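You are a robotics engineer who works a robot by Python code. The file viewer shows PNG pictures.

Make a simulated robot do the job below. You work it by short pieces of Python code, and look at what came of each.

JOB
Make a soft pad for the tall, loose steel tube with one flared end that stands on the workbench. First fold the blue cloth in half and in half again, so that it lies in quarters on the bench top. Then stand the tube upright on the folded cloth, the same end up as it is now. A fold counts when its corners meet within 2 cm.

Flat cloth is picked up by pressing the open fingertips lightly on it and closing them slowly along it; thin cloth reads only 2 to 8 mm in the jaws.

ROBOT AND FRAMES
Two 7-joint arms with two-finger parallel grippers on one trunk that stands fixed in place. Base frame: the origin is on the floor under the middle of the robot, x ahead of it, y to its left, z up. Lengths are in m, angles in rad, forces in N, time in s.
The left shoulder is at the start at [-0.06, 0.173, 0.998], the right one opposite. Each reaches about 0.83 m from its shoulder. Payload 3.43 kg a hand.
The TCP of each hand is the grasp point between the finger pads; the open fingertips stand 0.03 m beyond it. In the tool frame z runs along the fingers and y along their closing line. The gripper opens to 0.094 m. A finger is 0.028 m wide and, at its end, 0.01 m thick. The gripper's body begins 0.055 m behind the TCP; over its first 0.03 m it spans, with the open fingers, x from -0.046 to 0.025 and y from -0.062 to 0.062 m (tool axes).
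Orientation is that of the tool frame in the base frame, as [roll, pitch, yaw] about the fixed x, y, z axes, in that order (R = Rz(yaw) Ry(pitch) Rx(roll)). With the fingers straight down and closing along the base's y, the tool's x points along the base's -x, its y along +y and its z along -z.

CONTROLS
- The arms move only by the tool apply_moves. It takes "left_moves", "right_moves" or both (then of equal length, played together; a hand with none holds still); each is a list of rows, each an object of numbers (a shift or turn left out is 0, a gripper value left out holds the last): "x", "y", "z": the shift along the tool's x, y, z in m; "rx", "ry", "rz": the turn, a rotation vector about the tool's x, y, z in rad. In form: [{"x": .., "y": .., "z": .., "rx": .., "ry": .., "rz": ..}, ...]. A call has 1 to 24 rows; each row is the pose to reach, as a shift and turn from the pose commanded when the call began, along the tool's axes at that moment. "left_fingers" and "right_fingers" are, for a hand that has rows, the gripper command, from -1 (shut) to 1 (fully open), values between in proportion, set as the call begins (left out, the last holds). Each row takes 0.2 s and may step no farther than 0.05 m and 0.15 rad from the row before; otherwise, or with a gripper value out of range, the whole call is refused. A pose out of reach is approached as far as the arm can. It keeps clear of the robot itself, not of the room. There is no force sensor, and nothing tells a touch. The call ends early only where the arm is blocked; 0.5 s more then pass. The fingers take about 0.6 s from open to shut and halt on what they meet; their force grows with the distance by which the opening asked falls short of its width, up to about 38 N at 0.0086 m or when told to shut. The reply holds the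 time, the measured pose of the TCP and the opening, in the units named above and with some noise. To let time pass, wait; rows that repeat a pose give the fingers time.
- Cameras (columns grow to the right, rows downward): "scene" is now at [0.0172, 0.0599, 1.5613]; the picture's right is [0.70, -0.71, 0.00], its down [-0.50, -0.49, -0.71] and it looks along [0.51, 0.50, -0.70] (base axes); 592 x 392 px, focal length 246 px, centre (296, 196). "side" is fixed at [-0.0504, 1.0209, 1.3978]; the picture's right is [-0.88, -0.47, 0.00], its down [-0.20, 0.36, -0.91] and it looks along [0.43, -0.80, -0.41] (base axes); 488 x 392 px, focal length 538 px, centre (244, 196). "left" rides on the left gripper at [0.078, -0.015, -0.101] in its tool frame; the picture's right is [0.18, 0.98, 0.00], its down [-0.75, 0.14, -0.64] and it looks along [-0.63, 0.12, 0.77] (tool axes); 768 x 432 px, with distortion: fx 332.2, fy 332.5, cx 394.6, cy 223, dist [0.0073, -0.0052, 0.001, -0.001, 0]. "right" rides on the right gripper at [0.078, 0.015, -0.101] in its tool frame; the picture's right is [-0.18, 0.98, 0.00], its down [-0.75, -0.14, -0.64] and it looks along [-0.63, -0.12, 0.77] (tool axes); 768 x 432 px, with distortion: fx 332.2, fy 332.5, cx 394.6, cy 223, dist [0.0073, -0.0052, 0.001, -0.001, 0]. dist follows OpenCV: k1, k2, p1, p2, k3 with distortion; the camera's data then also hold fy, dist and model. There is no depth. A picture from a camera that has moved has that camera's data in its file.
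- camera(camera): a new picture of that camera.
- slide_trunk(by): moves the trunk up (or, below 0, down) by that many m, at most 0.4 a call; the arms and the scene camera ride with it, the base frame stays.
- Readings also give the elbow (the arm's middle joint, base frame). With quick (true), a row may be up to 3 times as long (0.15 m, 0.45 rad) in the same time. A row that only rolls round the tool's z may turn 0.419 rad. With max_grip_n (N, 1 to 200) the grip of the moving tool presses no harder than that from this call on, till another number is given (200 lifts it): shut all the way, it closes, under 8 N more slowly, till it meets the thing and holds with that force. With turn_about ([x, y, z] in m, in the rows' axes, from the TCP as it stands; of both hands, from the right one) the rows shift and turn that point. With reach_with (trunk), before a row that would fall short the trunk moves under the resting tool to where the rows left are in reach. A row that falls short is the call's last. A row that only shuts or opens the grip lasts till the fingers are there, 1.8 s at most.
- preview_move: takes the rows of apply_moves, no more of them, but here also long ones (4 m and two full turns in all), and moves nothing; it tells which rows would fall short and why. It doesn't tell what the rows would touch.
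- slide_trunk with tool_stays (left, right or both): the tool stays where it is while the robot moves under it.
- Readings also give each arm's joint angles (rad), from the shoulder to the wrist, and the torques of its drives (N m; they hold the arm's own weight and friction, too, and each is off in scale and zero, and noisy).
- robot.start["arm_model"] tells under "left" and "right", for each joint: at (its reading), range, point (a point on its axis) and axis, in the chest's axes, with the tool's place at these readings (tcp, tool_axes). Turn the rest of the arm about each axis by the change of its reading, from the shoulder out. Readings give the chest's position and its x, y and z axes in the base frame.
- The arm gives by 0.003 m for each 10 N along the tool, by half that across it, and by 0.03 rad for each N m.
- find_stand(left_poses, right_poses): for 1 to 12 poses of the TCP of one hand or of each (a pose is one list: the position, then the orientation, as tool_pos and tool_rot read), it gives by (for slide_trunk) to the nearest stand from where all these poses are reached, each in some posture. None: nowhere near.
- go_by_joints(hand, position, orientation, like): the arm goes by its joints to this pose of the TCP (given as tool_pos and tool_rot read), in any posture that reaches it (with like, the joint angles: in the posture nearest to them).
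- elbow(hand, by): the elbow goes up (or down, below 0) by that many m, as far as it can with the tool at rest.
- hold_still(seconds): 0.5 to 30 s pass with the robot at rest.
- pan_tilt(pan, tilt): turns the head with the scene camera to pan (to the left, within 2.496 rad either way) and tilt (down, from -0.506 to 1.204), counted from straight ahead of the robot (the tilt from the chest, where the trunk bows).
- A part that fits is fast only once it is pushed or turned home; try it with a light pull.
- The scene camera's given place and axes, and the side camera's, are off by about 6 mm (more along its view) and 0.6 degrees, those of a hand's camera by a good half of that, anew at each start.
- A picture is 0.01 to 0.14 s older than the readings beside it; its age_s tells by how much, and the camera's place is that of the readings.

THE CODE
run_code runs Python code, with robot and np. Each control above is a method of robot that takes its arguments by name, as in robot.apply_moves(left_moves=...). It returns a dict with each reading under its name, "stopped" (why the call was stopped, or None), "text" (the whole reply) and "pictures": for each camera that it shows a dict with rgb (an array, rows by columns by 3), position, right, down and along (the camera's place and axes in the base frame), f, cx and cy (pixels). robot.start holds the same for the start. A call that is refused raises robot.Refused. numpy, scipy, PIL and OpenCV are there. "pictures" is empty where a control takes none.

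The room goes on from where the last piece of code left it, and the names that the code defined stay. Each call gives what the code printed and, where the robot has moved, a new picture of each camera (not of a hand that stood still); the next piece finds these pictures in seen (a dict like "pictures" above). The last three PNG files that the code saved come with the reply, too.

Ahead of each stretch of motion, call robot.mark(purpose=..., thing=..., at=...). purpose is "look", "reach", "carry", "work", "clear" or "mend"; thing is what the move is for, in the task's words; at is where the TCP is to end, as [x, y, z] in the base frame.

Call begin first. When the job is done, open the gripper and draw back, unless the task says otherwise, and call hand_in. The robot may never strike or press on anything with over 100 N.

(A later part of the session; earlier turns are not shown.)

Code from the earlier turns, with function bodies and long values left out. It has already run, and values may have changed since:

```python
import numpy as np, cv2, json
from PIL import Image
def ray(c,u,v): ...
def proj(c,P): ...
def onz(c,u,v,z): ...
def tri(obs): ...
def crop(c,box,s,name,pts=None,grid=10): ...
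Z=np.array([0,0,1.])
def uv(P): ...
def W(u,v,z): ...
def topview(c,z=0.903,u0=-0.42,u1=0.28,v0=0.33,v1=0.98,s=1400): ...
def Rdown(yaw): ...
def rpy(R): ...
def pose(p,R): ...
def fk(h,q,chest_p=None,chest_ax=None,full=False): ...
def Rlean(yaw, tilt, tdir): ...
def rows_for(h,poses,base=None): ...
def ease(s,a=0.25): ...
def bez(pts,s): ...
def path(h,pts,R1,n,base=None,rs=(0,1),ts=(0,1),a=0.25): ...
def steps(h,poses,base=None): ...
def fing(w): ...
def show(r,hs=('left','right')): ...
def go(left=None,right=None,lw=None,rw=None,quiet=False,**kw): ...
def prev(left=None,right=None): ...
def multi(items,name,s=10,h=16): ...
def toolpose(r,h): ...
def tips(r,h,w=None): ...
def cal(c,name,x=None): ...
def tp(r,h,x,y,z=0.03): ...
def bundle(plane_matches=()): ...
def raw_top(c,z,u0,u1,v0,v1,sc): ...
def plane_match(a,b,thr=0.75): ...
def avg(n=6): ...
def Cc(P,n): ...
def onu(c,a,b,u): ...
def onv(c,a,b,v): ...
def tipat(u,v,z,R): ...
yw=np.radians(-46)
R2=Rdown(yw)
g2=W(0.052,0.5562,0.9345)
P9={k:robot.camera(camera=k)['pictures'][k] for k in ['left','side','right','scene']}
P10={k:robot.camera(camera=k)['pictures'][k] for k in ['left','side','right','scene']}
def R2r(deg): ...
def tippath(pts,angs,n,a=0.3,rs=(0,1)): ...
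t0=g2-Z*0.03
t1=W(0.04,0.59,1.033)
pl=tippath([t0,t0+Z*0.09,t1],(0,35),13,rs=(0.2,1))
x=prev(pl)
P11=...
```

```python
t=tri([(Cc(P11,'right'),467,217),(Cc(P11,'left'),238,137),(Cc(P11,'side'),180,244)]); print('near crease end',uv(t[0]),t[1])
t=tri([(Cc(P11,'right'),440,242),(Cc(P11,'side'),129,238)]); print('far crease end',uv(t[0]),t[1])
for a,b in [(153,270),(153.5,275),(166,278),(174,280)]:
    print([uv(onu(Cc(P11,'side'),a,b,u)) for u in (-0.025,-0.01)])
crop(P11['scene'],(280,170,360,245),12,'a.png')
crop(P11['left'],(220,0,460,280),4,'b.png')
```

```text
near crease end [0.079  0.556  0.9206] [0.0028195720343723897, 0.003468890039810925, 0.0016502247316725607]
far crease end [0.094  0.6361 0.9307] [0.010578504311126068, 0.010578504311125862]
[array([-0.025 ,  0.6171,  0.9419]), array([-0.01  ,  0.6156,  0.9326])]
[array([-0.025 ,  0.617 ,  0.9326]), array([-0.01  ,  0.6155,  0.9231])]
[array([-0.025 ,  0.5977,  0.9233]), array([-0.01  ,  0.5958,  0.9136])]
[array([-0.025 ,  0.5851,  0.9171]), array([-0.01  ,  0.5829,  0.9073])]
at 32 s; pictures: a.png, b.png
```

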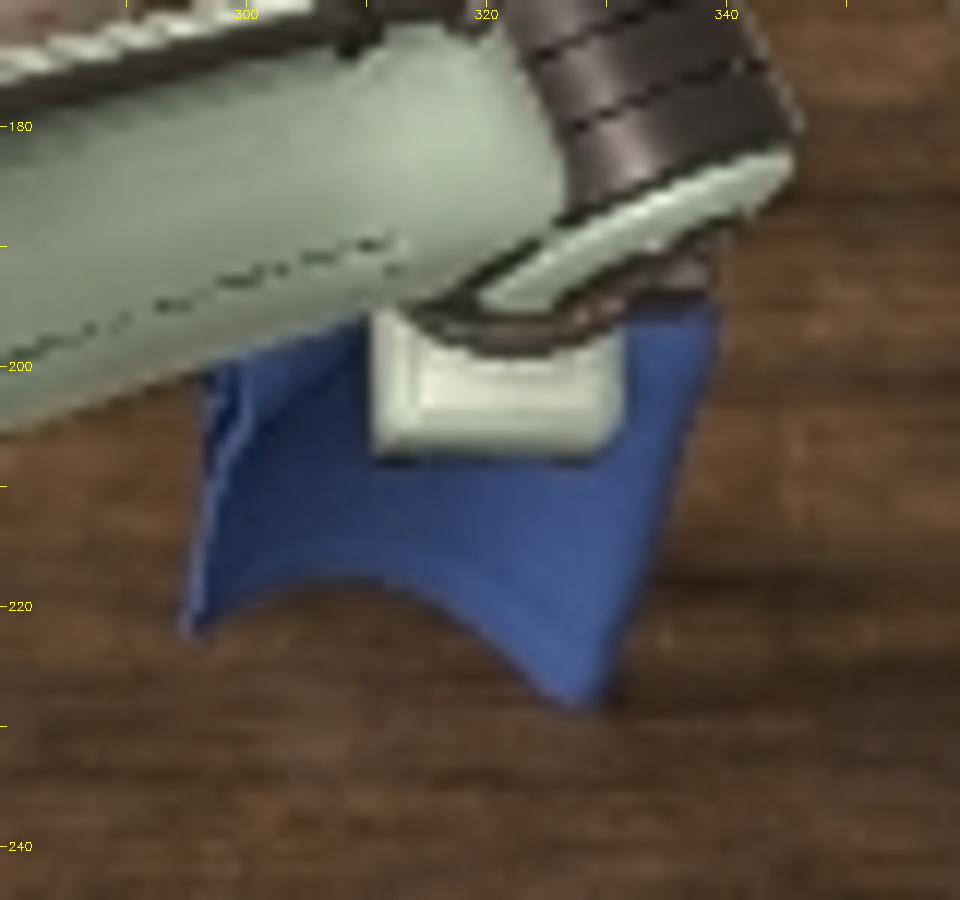

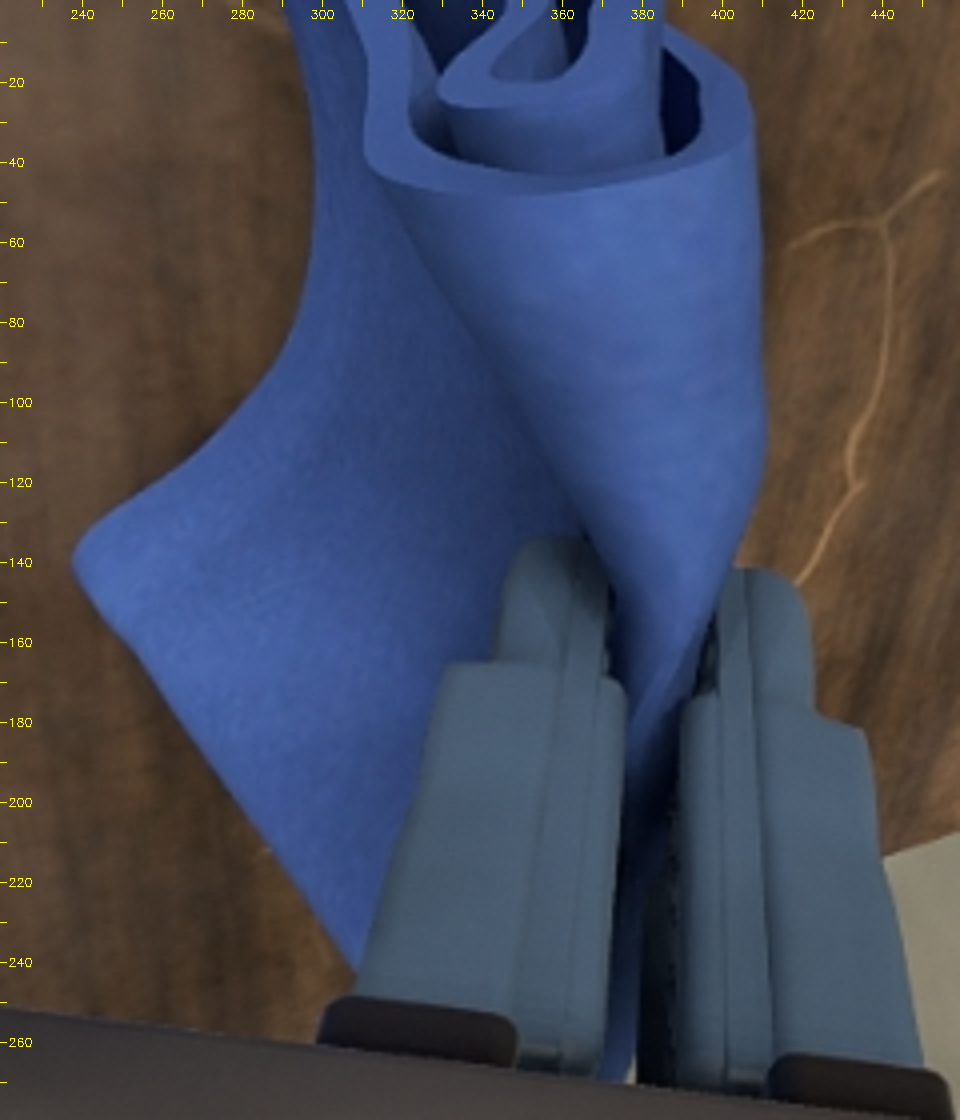

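```python
from scipy.interpolate import CubicSpline
wp=np.array([(0.590,1.033),(0.598,1.035),(0.620,1.039),(0.648,1.041),(0.672,1.039),(0.683,1.034),(0.681,1.029),(0.670,1.023),(0.654,1.016),(0.637,1.009),(0.620,1.002),(0.603,0.994),(0.586,0.985),(0.569,0.976),(0.552,0.966),(0.535,0.956),(0.519,0.947),(0.503,0.939),(0.488,0.933),(0.475,0.929),(0.465,0.927),(0.460,0.926)])
pl=[]
for i,(v,z) in enumerate(wp[1:]):
    R=R2r(35+5*min(1,(i+1)/5)); pl.append((W(0.04-0.012*float(ease((i+1)/6)),v,z)-0.03*R[:,2],R))
print(steps('left',pl)); x=prev(pl)
if 'every row is in reach' in x['text']:
    robot.mark(purpose='work',thing='blue cloth',at=[float(x) for x in pl[-1][0]])
    r=go(pl)
    P12={k:robot.camera(camera=k)['pictures'][k] for k in ['left','side','right','scene']}
    crop(P12['side'],(130,200,300,310),7,'a.png')
    crop(P12['right'],(420,100,660,280),5,'c.png')
```

```text
(np.float64(0.02776491413550843), 0.017453292519943365)
every row is in reach
t 37.0 stopped None
left uv [0.0282 0.4399 0.9488] err mm [ 0.6 -0.8 -0.2] rot err [0.002 0.004 0.002] w 0.0094 elbow [-0.1859  0.209   1.2944]
   q [0.834, -0.012, 0.929, 2.309, -1.522, 0.785, 0.368] tau [-2.73, -7.34, 2.14, -5.42, -0.71, 0.41, 0.06]
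at 37 s; pictures: scene, left, side, a.png, c.png
```

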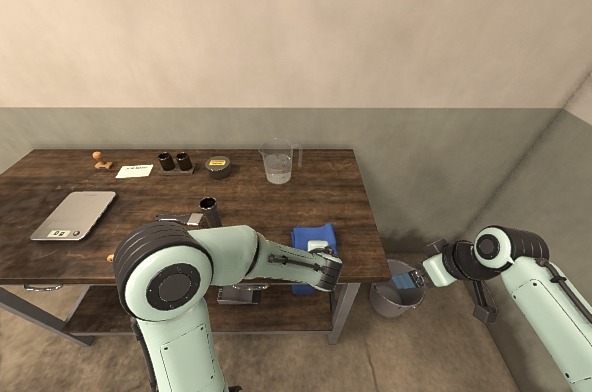

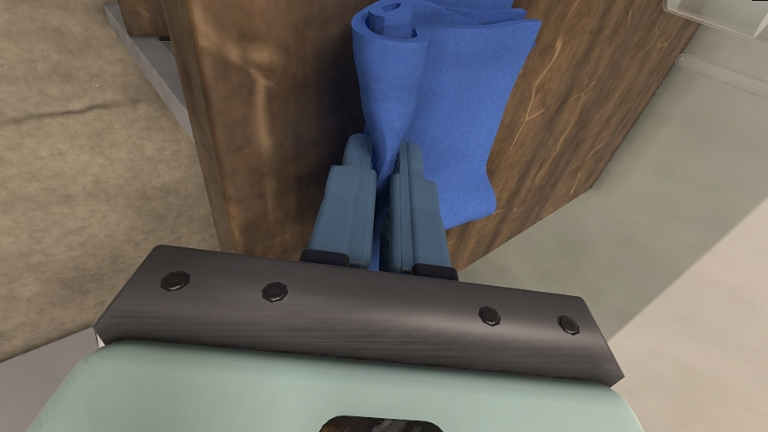

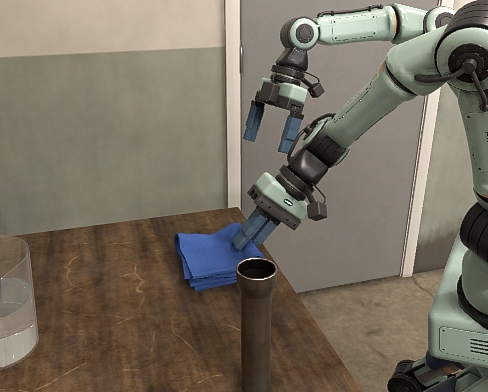

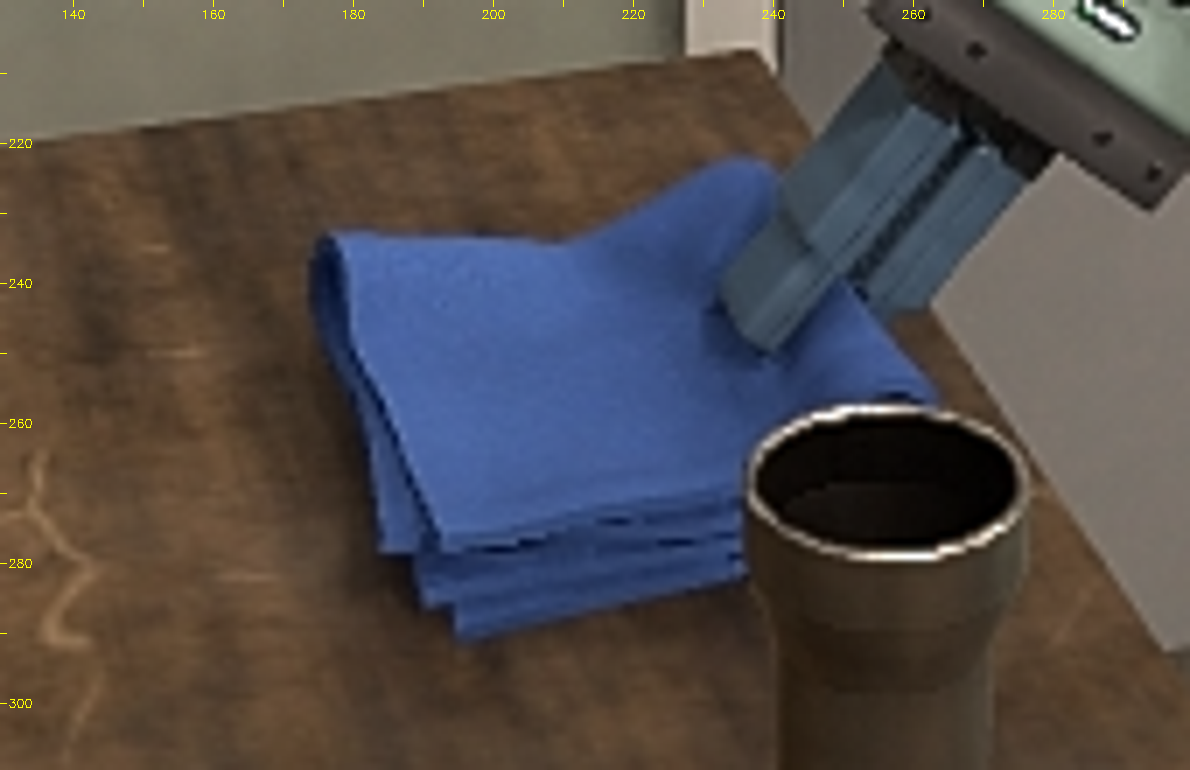

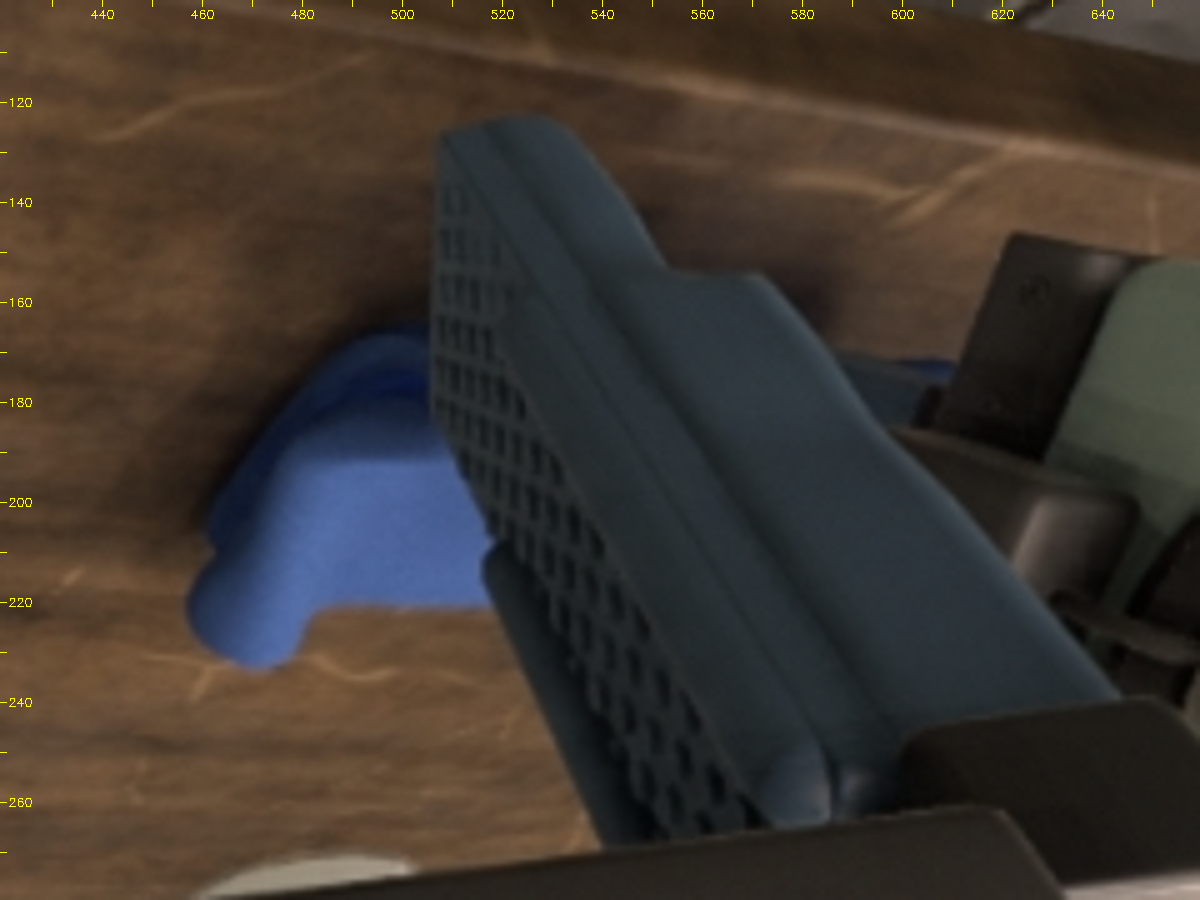

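```python
crop(P12['left'],(440,0,570,60),10,'a.png')
crop(P12['side'],(170,260,220,300),22,'b.png',grid=5)
crop(P12['scene'],(280,210,350,270),14,'c.png',grid=5)
cs=Cc(P12,'side'); cl=Cc(P12,'left')
for k,a,b,z in [('D',193,276,0.918),('C',183.5,277,0.9135),('B',189.5,284,0.909),('A',194.5,289,0.9045)]:
    print(k,uv(onz(cs,a,b,z)),proj(cl,onz(cs,a,b,z)))
print(uv(tri([(cs,193,276),(cl,542,21)])[0]),uv(tri([(cs,183.5,277),(cl,527,12)])[0]))
```

```text
D [-0.0238  0.5536  0.918 ] [519.0329  36.891 ]
C [-0.0153  0.5678  0.9135] [519.5975  50.6651]
B [-0.0315  0.5614  0.909 ] [518.8002  16.5166]
A [-0.0413  0.5554  0.9045] [513.3155  -7.2468]
[-0.0337  0.5558  0.9254] [-0.0305  0.5672  0.916 ]
at 37 s; pictures: a.png, b.png, c.png
```

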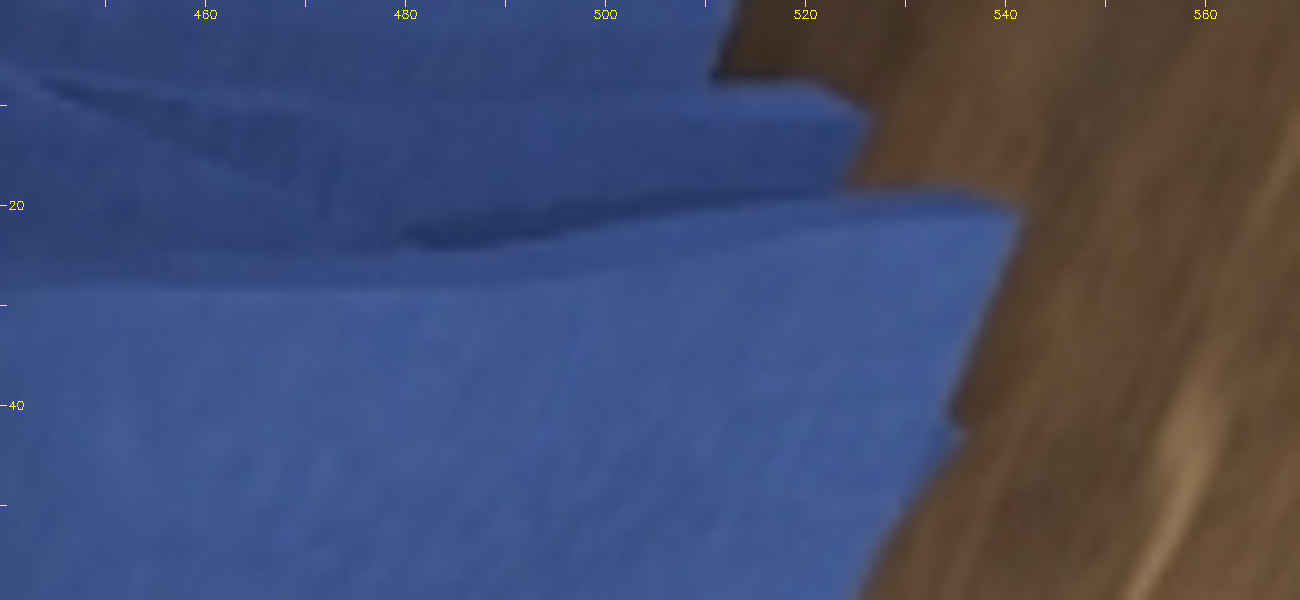

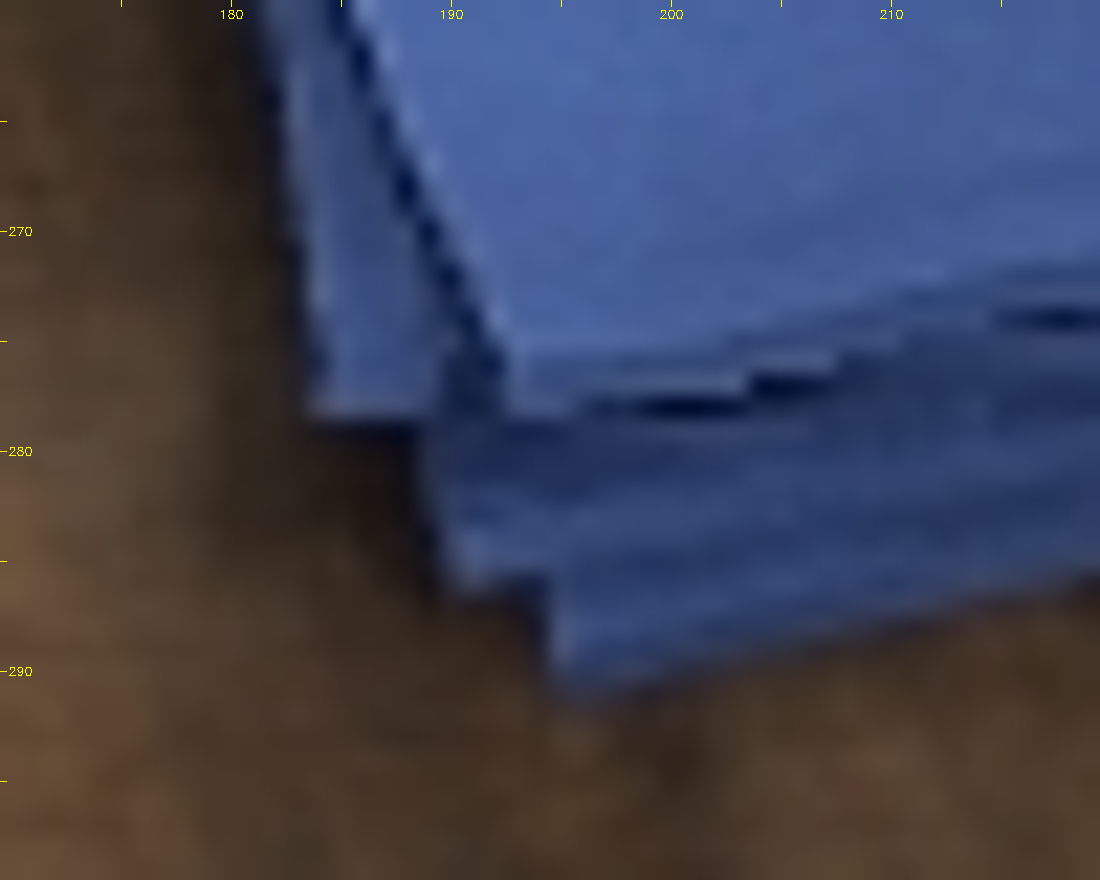

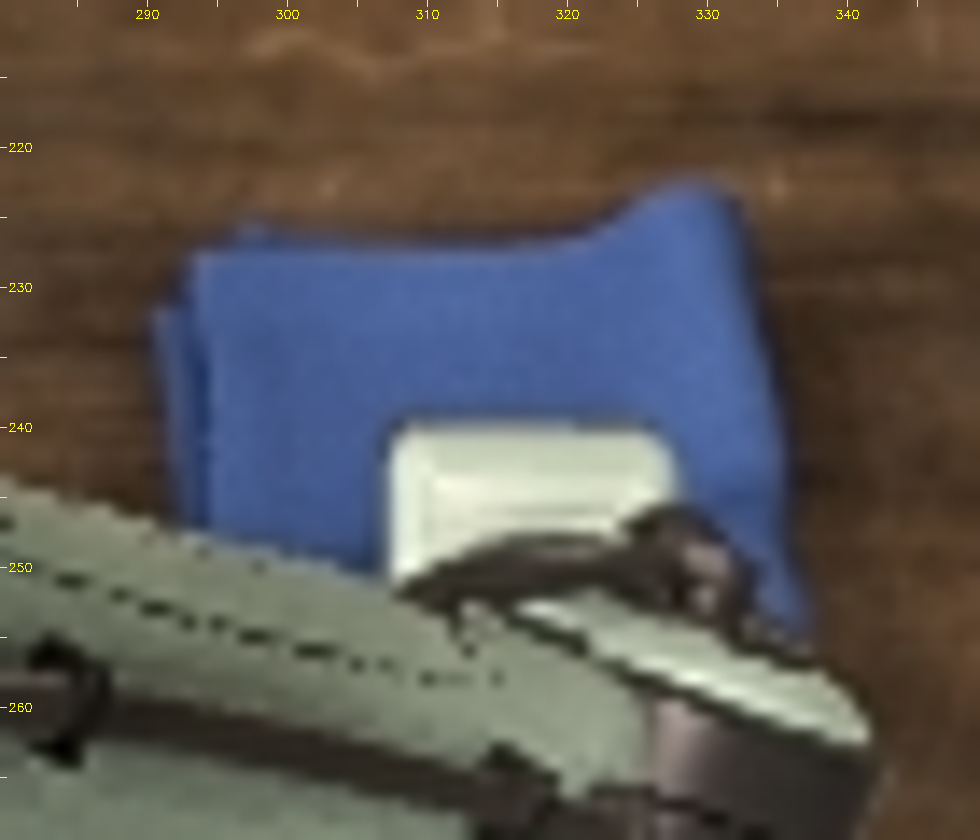

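```python
cn=Cc(P12,'scene')
K={}
for k,o in {'D':[(cs,193,275.3),(cl,541.7,20.7),(cn,293.5,227.7)],'C':[(cs,183.7,277),(cl,536.5,42.5),(cn,296.7,225.5)],'B':[(cs,190,284),(cl,526.8,11.3)],'A':[(cs,195,288.7),(cn,290.5,231.7)]}.items():
    t=tri(o); K[k]=uv(t[0]); print(k,K[k],np.round(t[1],4))
import itertools
for a,b in itertools.combinations(K,2): print(a,b,np.round(np.linalg.norm((K[a]-K[b])[:2])*1000,1),np.round(np.linalg.norm((K[a]-K[b]))*1000,1))
```

```text
D [-0.0331  0.5549  0.9255] [0.0004 0.0008 0.001 ]
C [-0.0223  0.5687  0.9194] [0.0011 0.0017 0.0009]
B [-0.0351  0.5615  0.9119] [0.0006 0.0006]
A [-0.0424  0.5541  0.905 ] [0.0008 0.0008]
D C 17.6 18.6
D B 6.9 15.2
D A 9.3 22.5
C B 14.7 16.5
C A 24.8 28.7
B A 10.4 12.5
at 37 s; pictures: none, as the robot has not moved
```

```python
wp=[(0.028,0.459,0.928,40),(0.028,0.457,0.930,40),(0.028,0.453,0.932,39.5),(0.028,0.445,0.936,38),(0.028,0.434,0.942,35),(0.028,0.424,0.952,31),(0.027,0.420,0.967,26),(0.025,0.426,0.983,21),(0.021,0.445,0.995,16),(0.015,0.475,1.0,11),(0.009,0.510,0.998,6.5),(0.004,0.542,0.991,3),(0.001,0.564,0.984,1),(0.0,0.572,0.980,0)]
pl=[tipat(u,v,z,R2r(a)) for u,v,z,a in wp]
print(steps('left',pl)); x=prev(pl)
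if 'every row is in reach' in x['text']:
    robot.mark(purpose='clear',thing='blue cloth',at=[float(x) for x in pl[-1][0]])
    r=go(pl,lw=0.05)
    P13={k:robot.camera(camera=k)['pictures'][k] for k in ['left','side','right','scene']}
    crop(P13['side'],(150,205,300,310),8,'a.png')
    crop(P13['right'],(420,100,660,280),5,'c.png')
```

```text
(np.float64(0.03783616222337082), 0.08726646259971657)
every row is in reach
t 40.3 stopped None
left uv [-0.0006  0.5717  1.0091] err mm [-0.6 -0.3 -0.9] rot err [-0.005  0.004  0.002] w 0.0498 elbow [-0.1684  0.3223  1.2129]
   q [0.668, 0.422, 0.634, 1.127, -0.578, 1.482, -0.93] tau [-3.65, -14.39, 2.84, -5.85, -0.12, -0.08, 0.08]
at 40 s; pictures: scene, left, side, a.png, c.png
```

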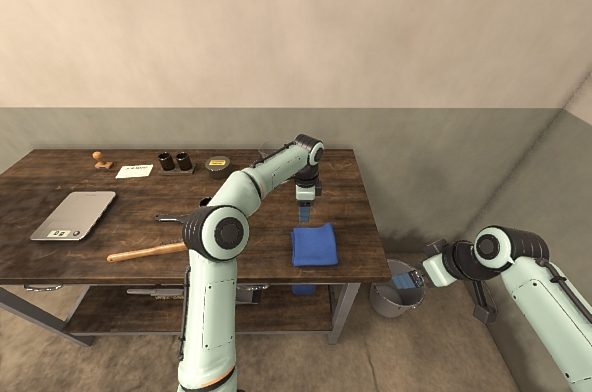

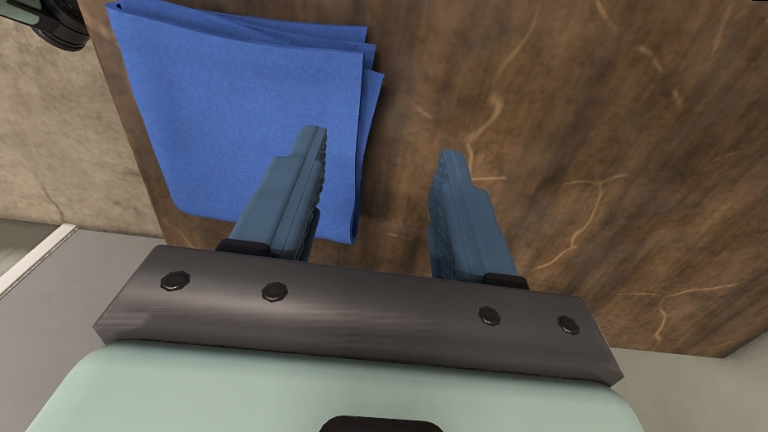

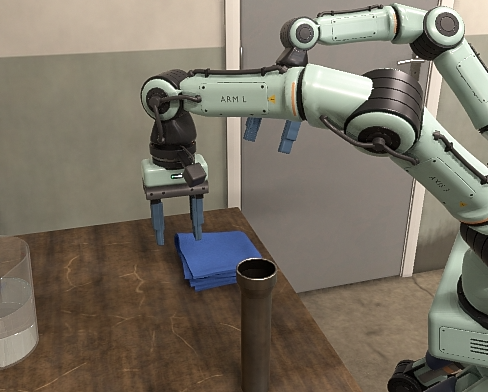

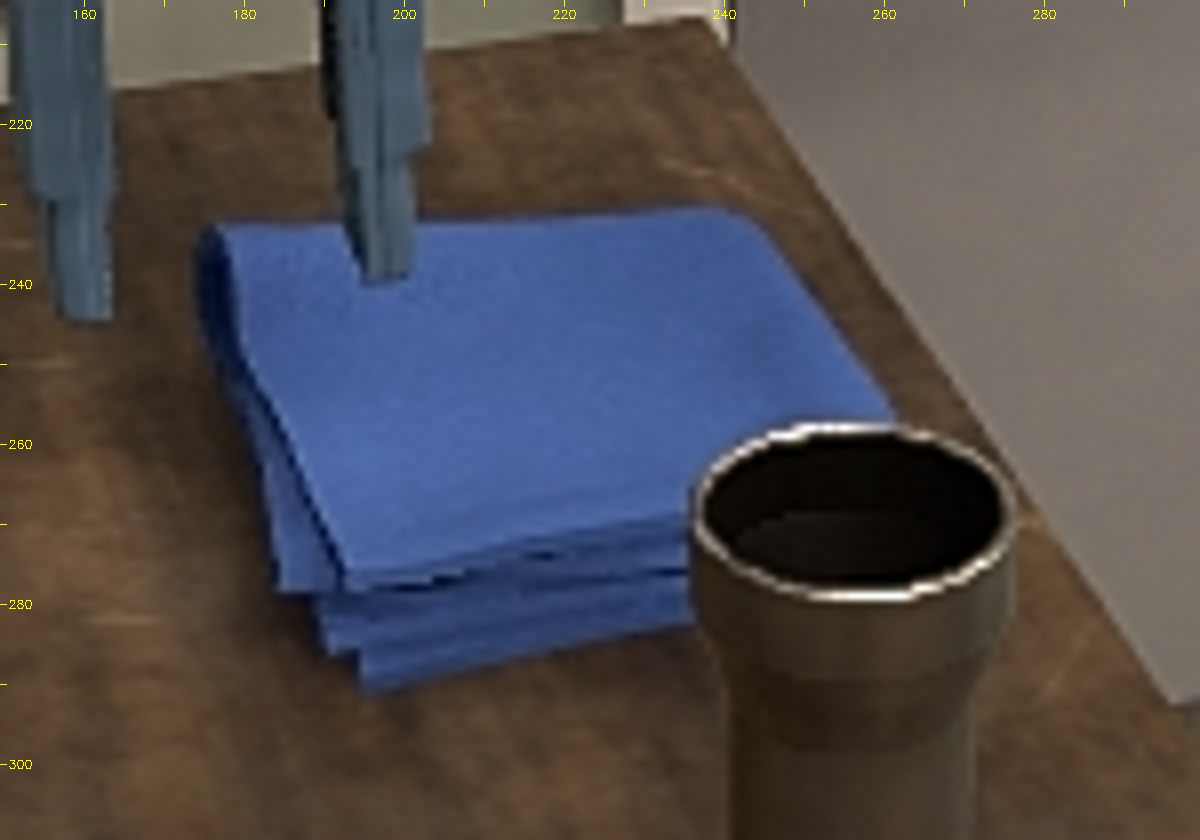

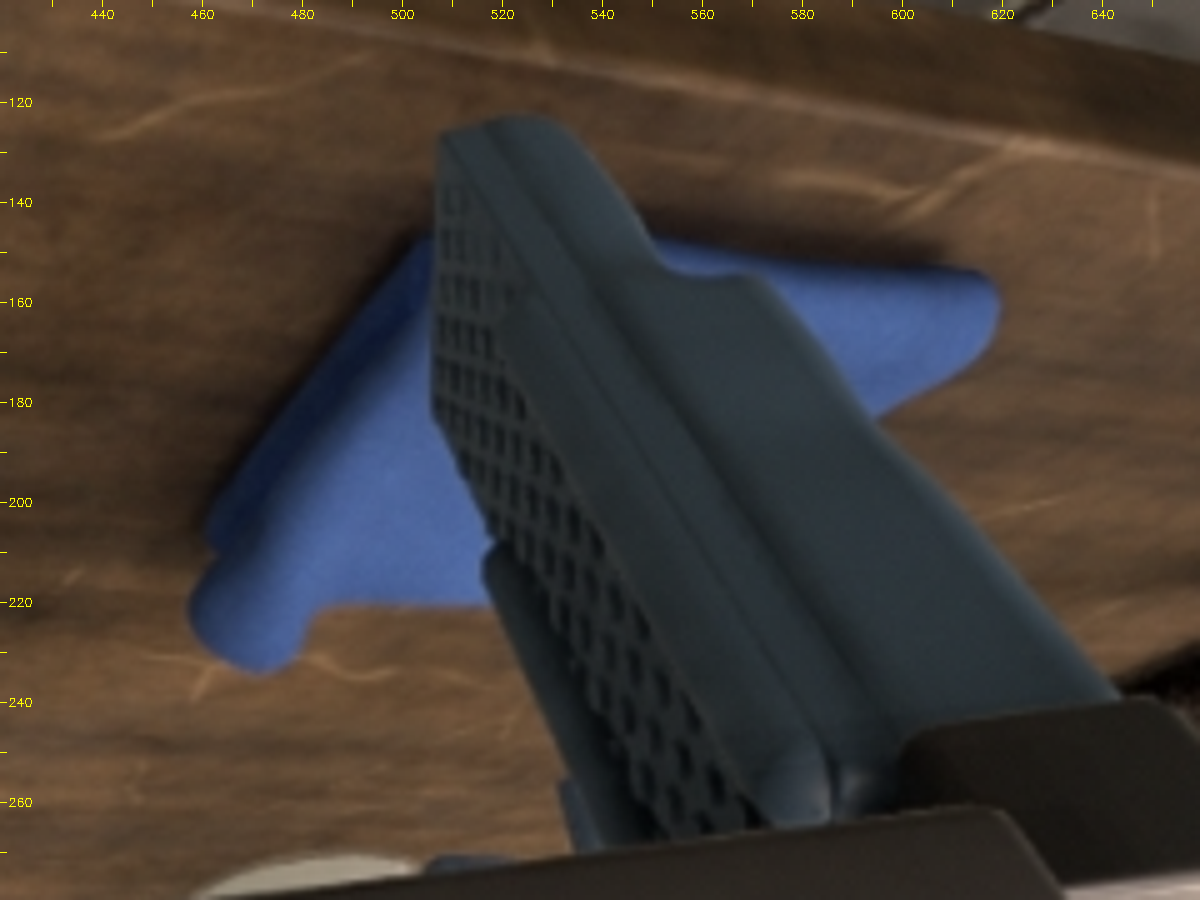

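```python
crop(P13['left'],(320,10,410,110),10,'a.png',grid=5)
crop(P13['scene'],(280,210,350,275),14,'c.png',grid=5)
box=dict(u0=-0.08,u1=0.13,v0=0.40,v1=0.60,s=4000)
Image.fromarray(topview(Cc(P13,'left'),z=0.922,**box)).save('b.png')
def corners(P,obs):
    K={}
    for k,o in obs.items():
        t=tri([(Cc(P,n),a,b) for n,a,b in o]); K[k]=uv(t[0]); print(k,K[k],np.round(t[1],4))
    print({a+b:float(np.round(np.linalg.norm((K[a]-K[b])[:2])*1000,1)) for a,b in itertools.combinations(K,2)})
    return K
K=corners(P13,{'A':[('side',195,288.7),('left',367,27)],'B':[('side',190,284),('left',376,45)],'C':[('side',183.7,277),('left',384,74)],'D':[('side',193,275.8),('left',363,54)]})
```

```text
A [-0.0423  0.5553  0.9057] [0.0005 0.0005]
B [-0.0356  0.5616  0.9116] [0.0003 0.0003]
C [-0.0233  0.5686  0.9186] [0.0002 0.0002]
D [-0.033   0.5557  0.9244] [0.0004 0.0004]
{'AB': 9.2, 'AC': 23.1, 'AD': 9.3, 'BC': 14.1, 'BD': 6.5, 'CD': 16.1}
at 40 s; pictures: a.png, c.png, b.png
```

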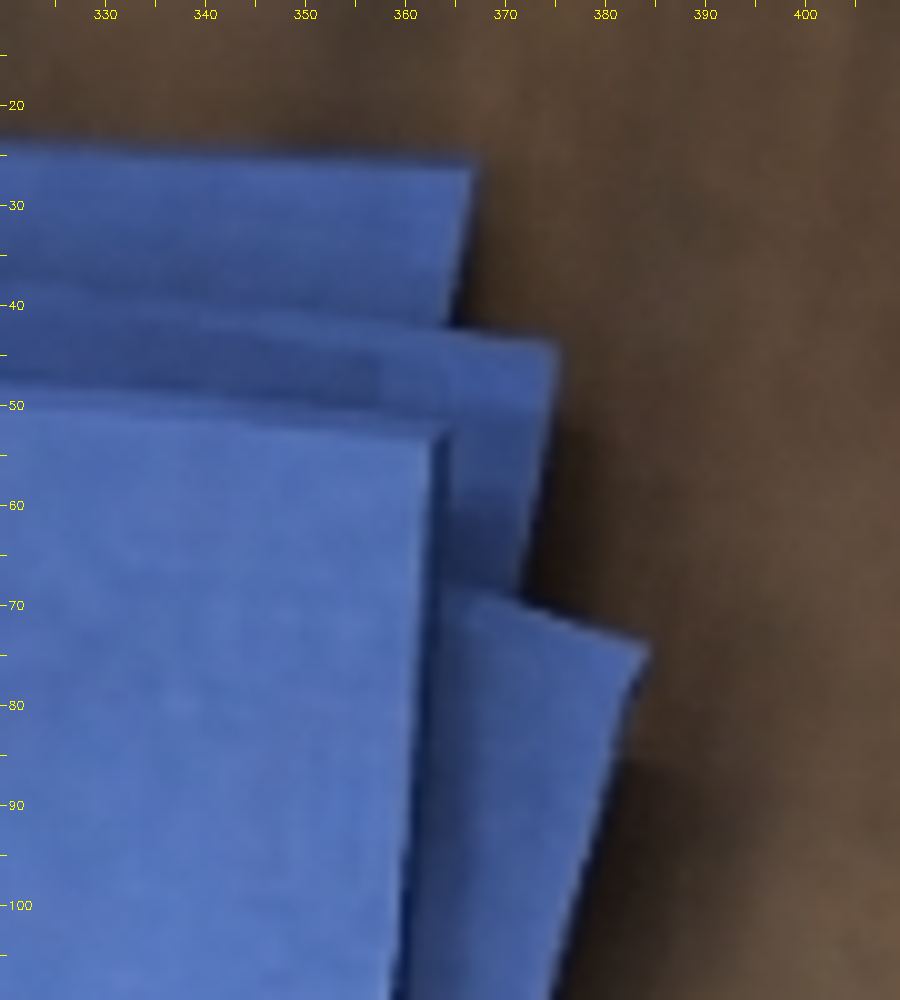

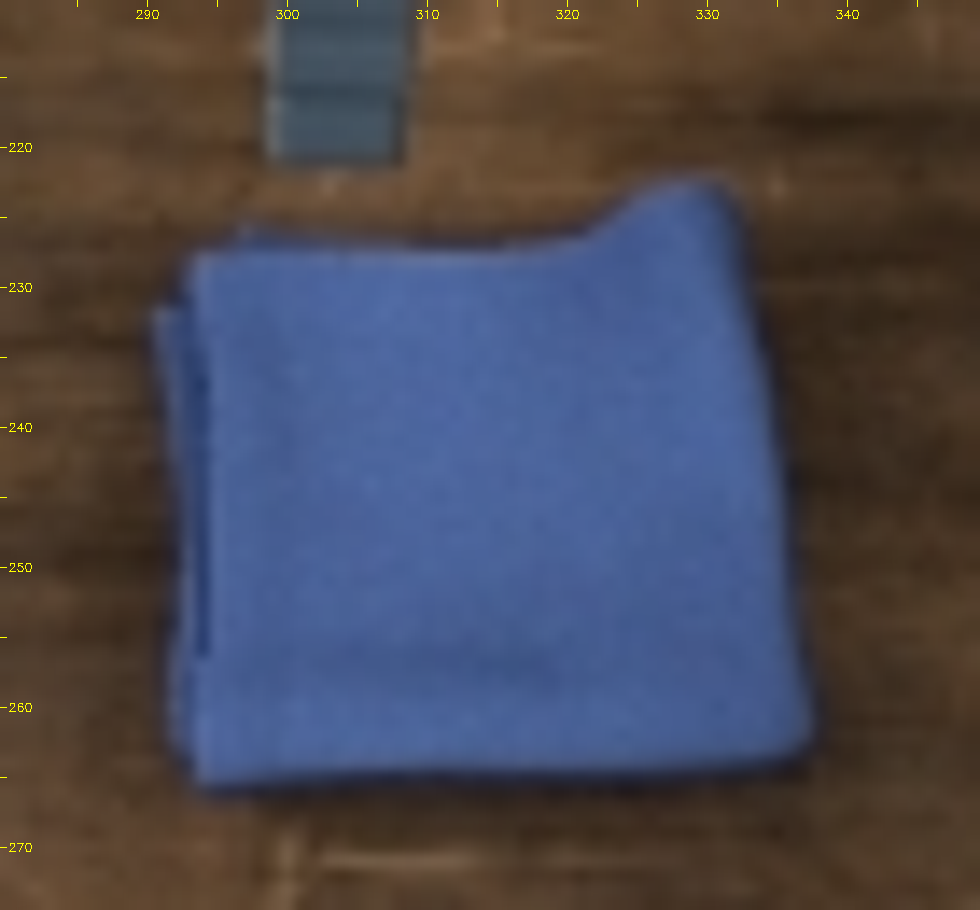

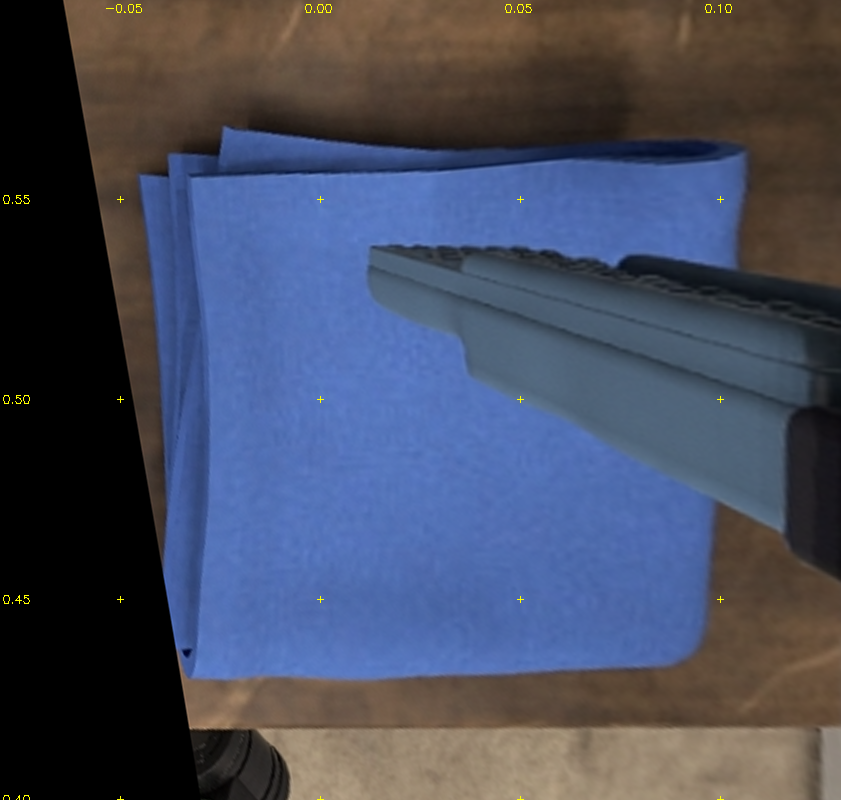

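```python
n0=W(-0.011,0.585,0.942); n1=W(-0.024,0.569,0.942)
pl=path('left',[W(-0.008,0.59,0.985),n0],R2,6,a=0.35)
pl+=path('left',[n1],R2,6,base=pl[-1],a=0.3)
robot.mark(purpose='work',thing='blue cloth',at=[float(x) for x in n1])
r=go(pl,lw=0.0)
def snap(ks=('left','side','right','scene')): return {k:robot.camera(camera=k)['pictures'][k] for k in ks}
P14=snap()
crop(P14['left'],(270,50,420,180),8,'a.png',grid=5)
crop(P14['side'],(160,240,240,305),14,'b.png',grid=5)
```

```text
t 43.1 stopped None
left uv [-0.024   0.5693  0.9412] err mm [ 0.   0.3 -0.8] rot err [-0.005  0.     0.   ] w 0.0 elbow [-0.1856  0.3272  1.2092]
   q [0.799, 0.422, 0.642, 1.34, -0.578, 1.265, -0.932] tau [-2.71, -14.1, 3.63, -5.69, -0.13, 0.04, 0.04]
at 43 s; pictures: scene, left, side, a.png, b.png
```

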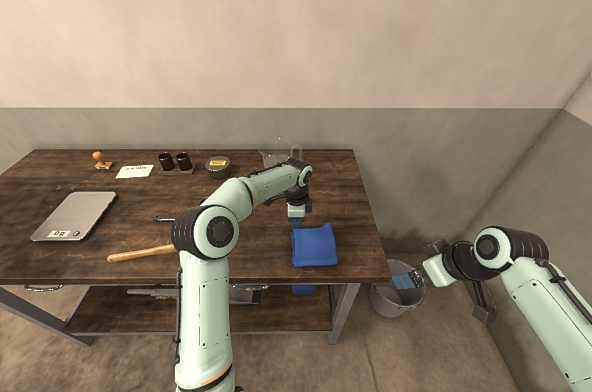

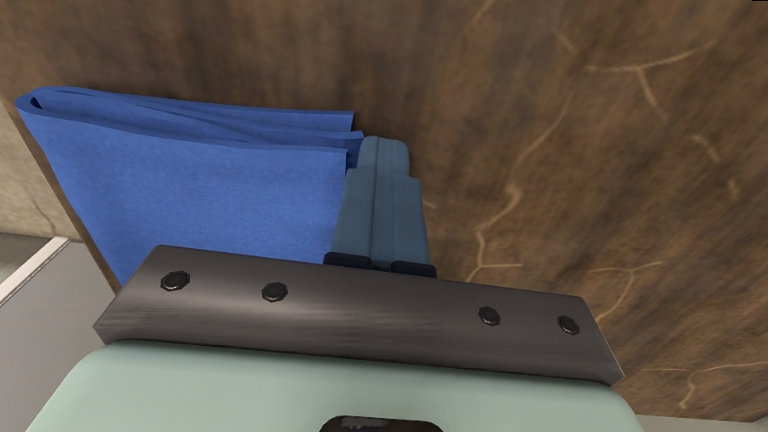

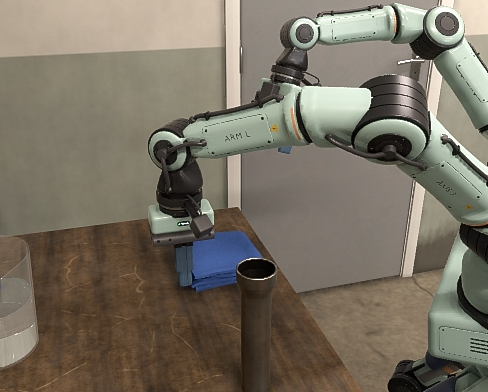

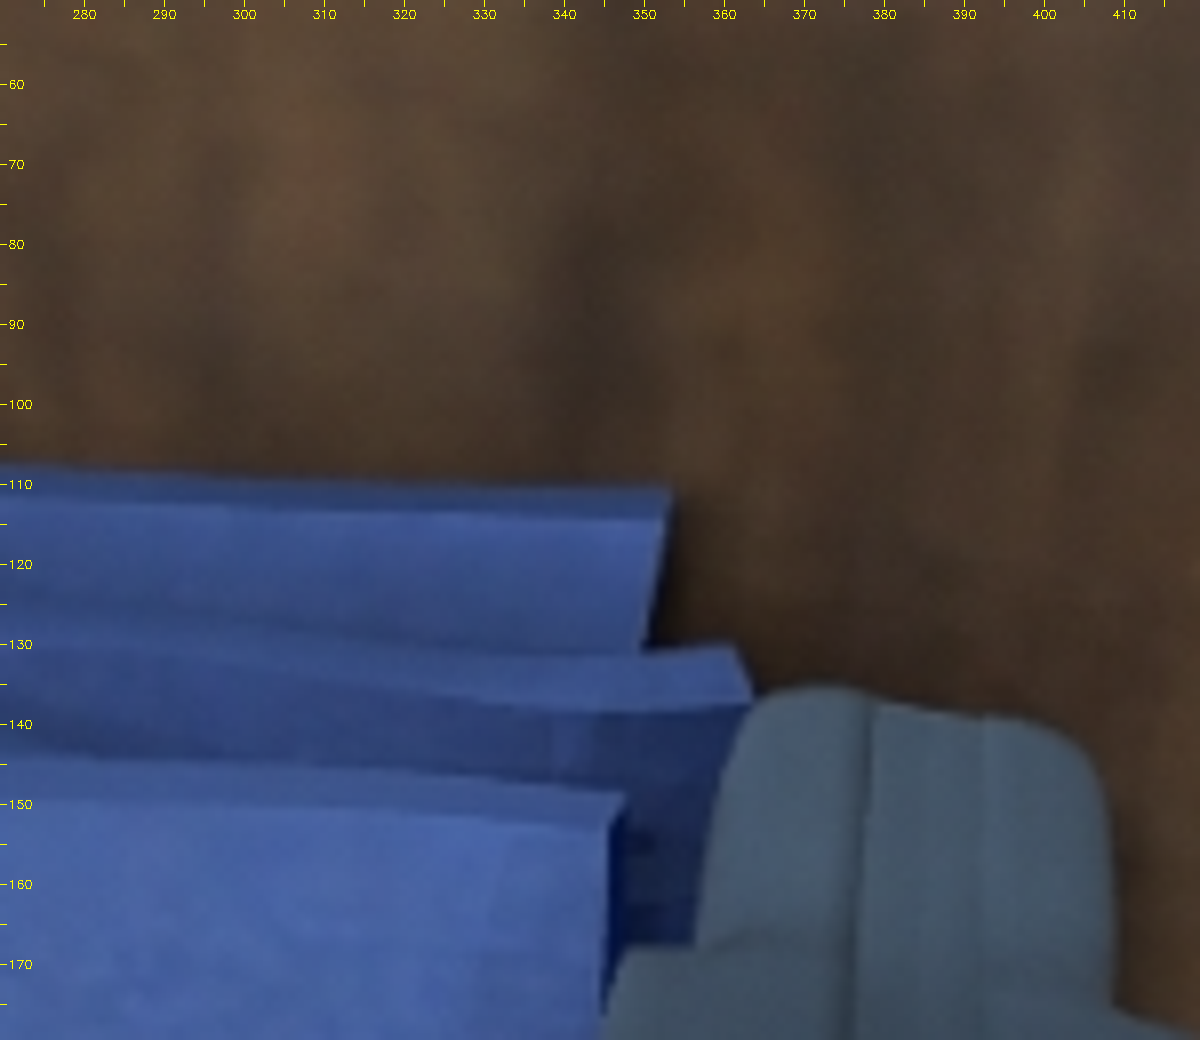

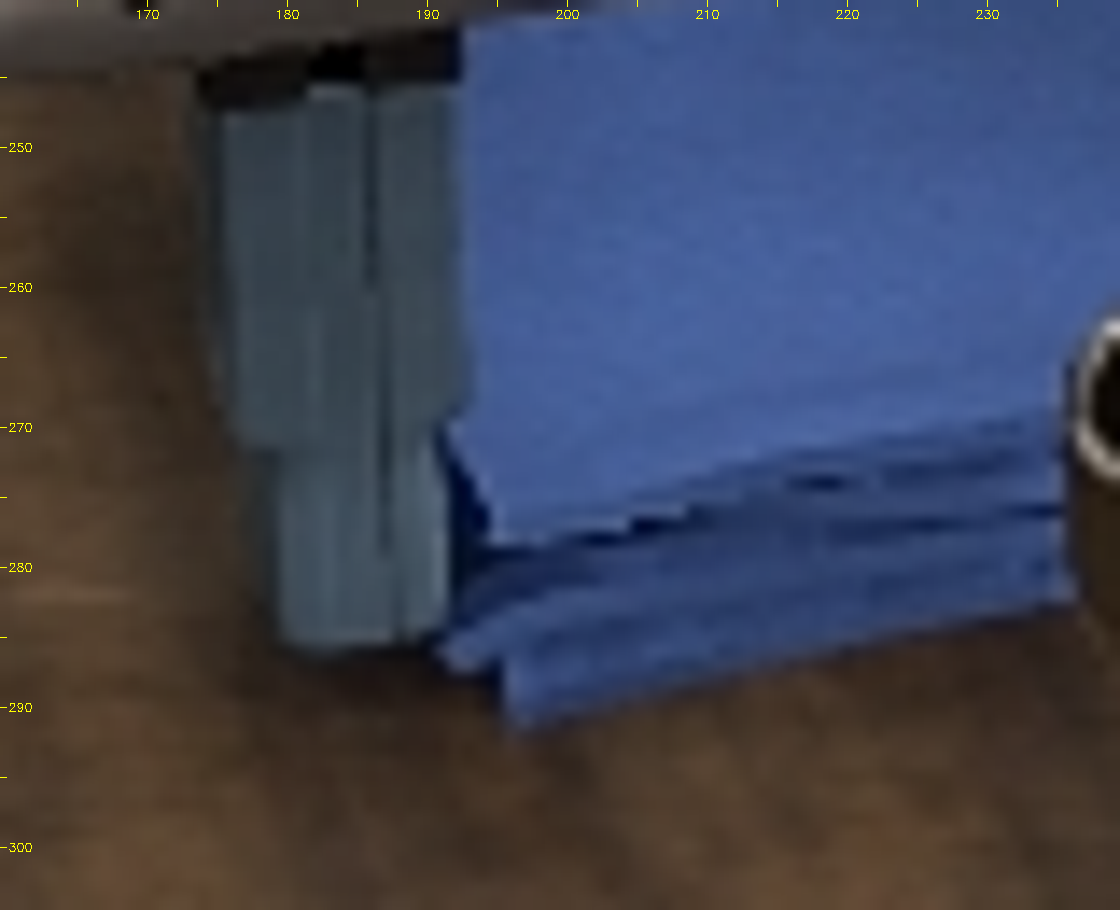

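```python
K=corners(P14,{'A':[('side',196,290),('left',352.8,114.5)],'B':[('side',191,285.7),('left',363.5,137)],'D':[('side',195,277),('left',345.5,153)]})
n2=W(-0.022,0.588,0.962)
robot.mark(purpose='clear',thing='blue cloth',at=[float(x) for x in n2])
r=go(path('left',[W(-0.024,0.586,0.942),n2],R2,4,a=0.35))
P15=snap()
crop(P15['left'],(240,50,390,180),8,'a.png',grid=5)
crop(P15['side'],(160,240,240,305),14,'b.png',grid=5)
```

```text
A [-0.0438  0.5537  0.9039] [0.0002 0.0002]
B [-0.0363  0.5599  0.9085] [0.0001 0.0001]
D [-0.0355  0.5531  0.9232] [0.0005 0.0005]
{'AB': 9.7, 'AD': 8.3, 'BD': 6.8}
t 44.5 stopped None
left uv [-0.0215  0.5863  0.9622] err mm [ 0.5 -1.7  0.2] rot err [-0.006  0.     0.   ] w 0.0 elbow [-0.1797  0.3351  1.1982]
   q [0.756, 0.466, 0.635, 1.187, -0.588, 1.368, -0.969] tau [-2.92, -15.57, 3.34, -5.79, 0.05, 0.04, 0.02]
at 44 s; pictures: scene, left, side, a.png, b.png
```

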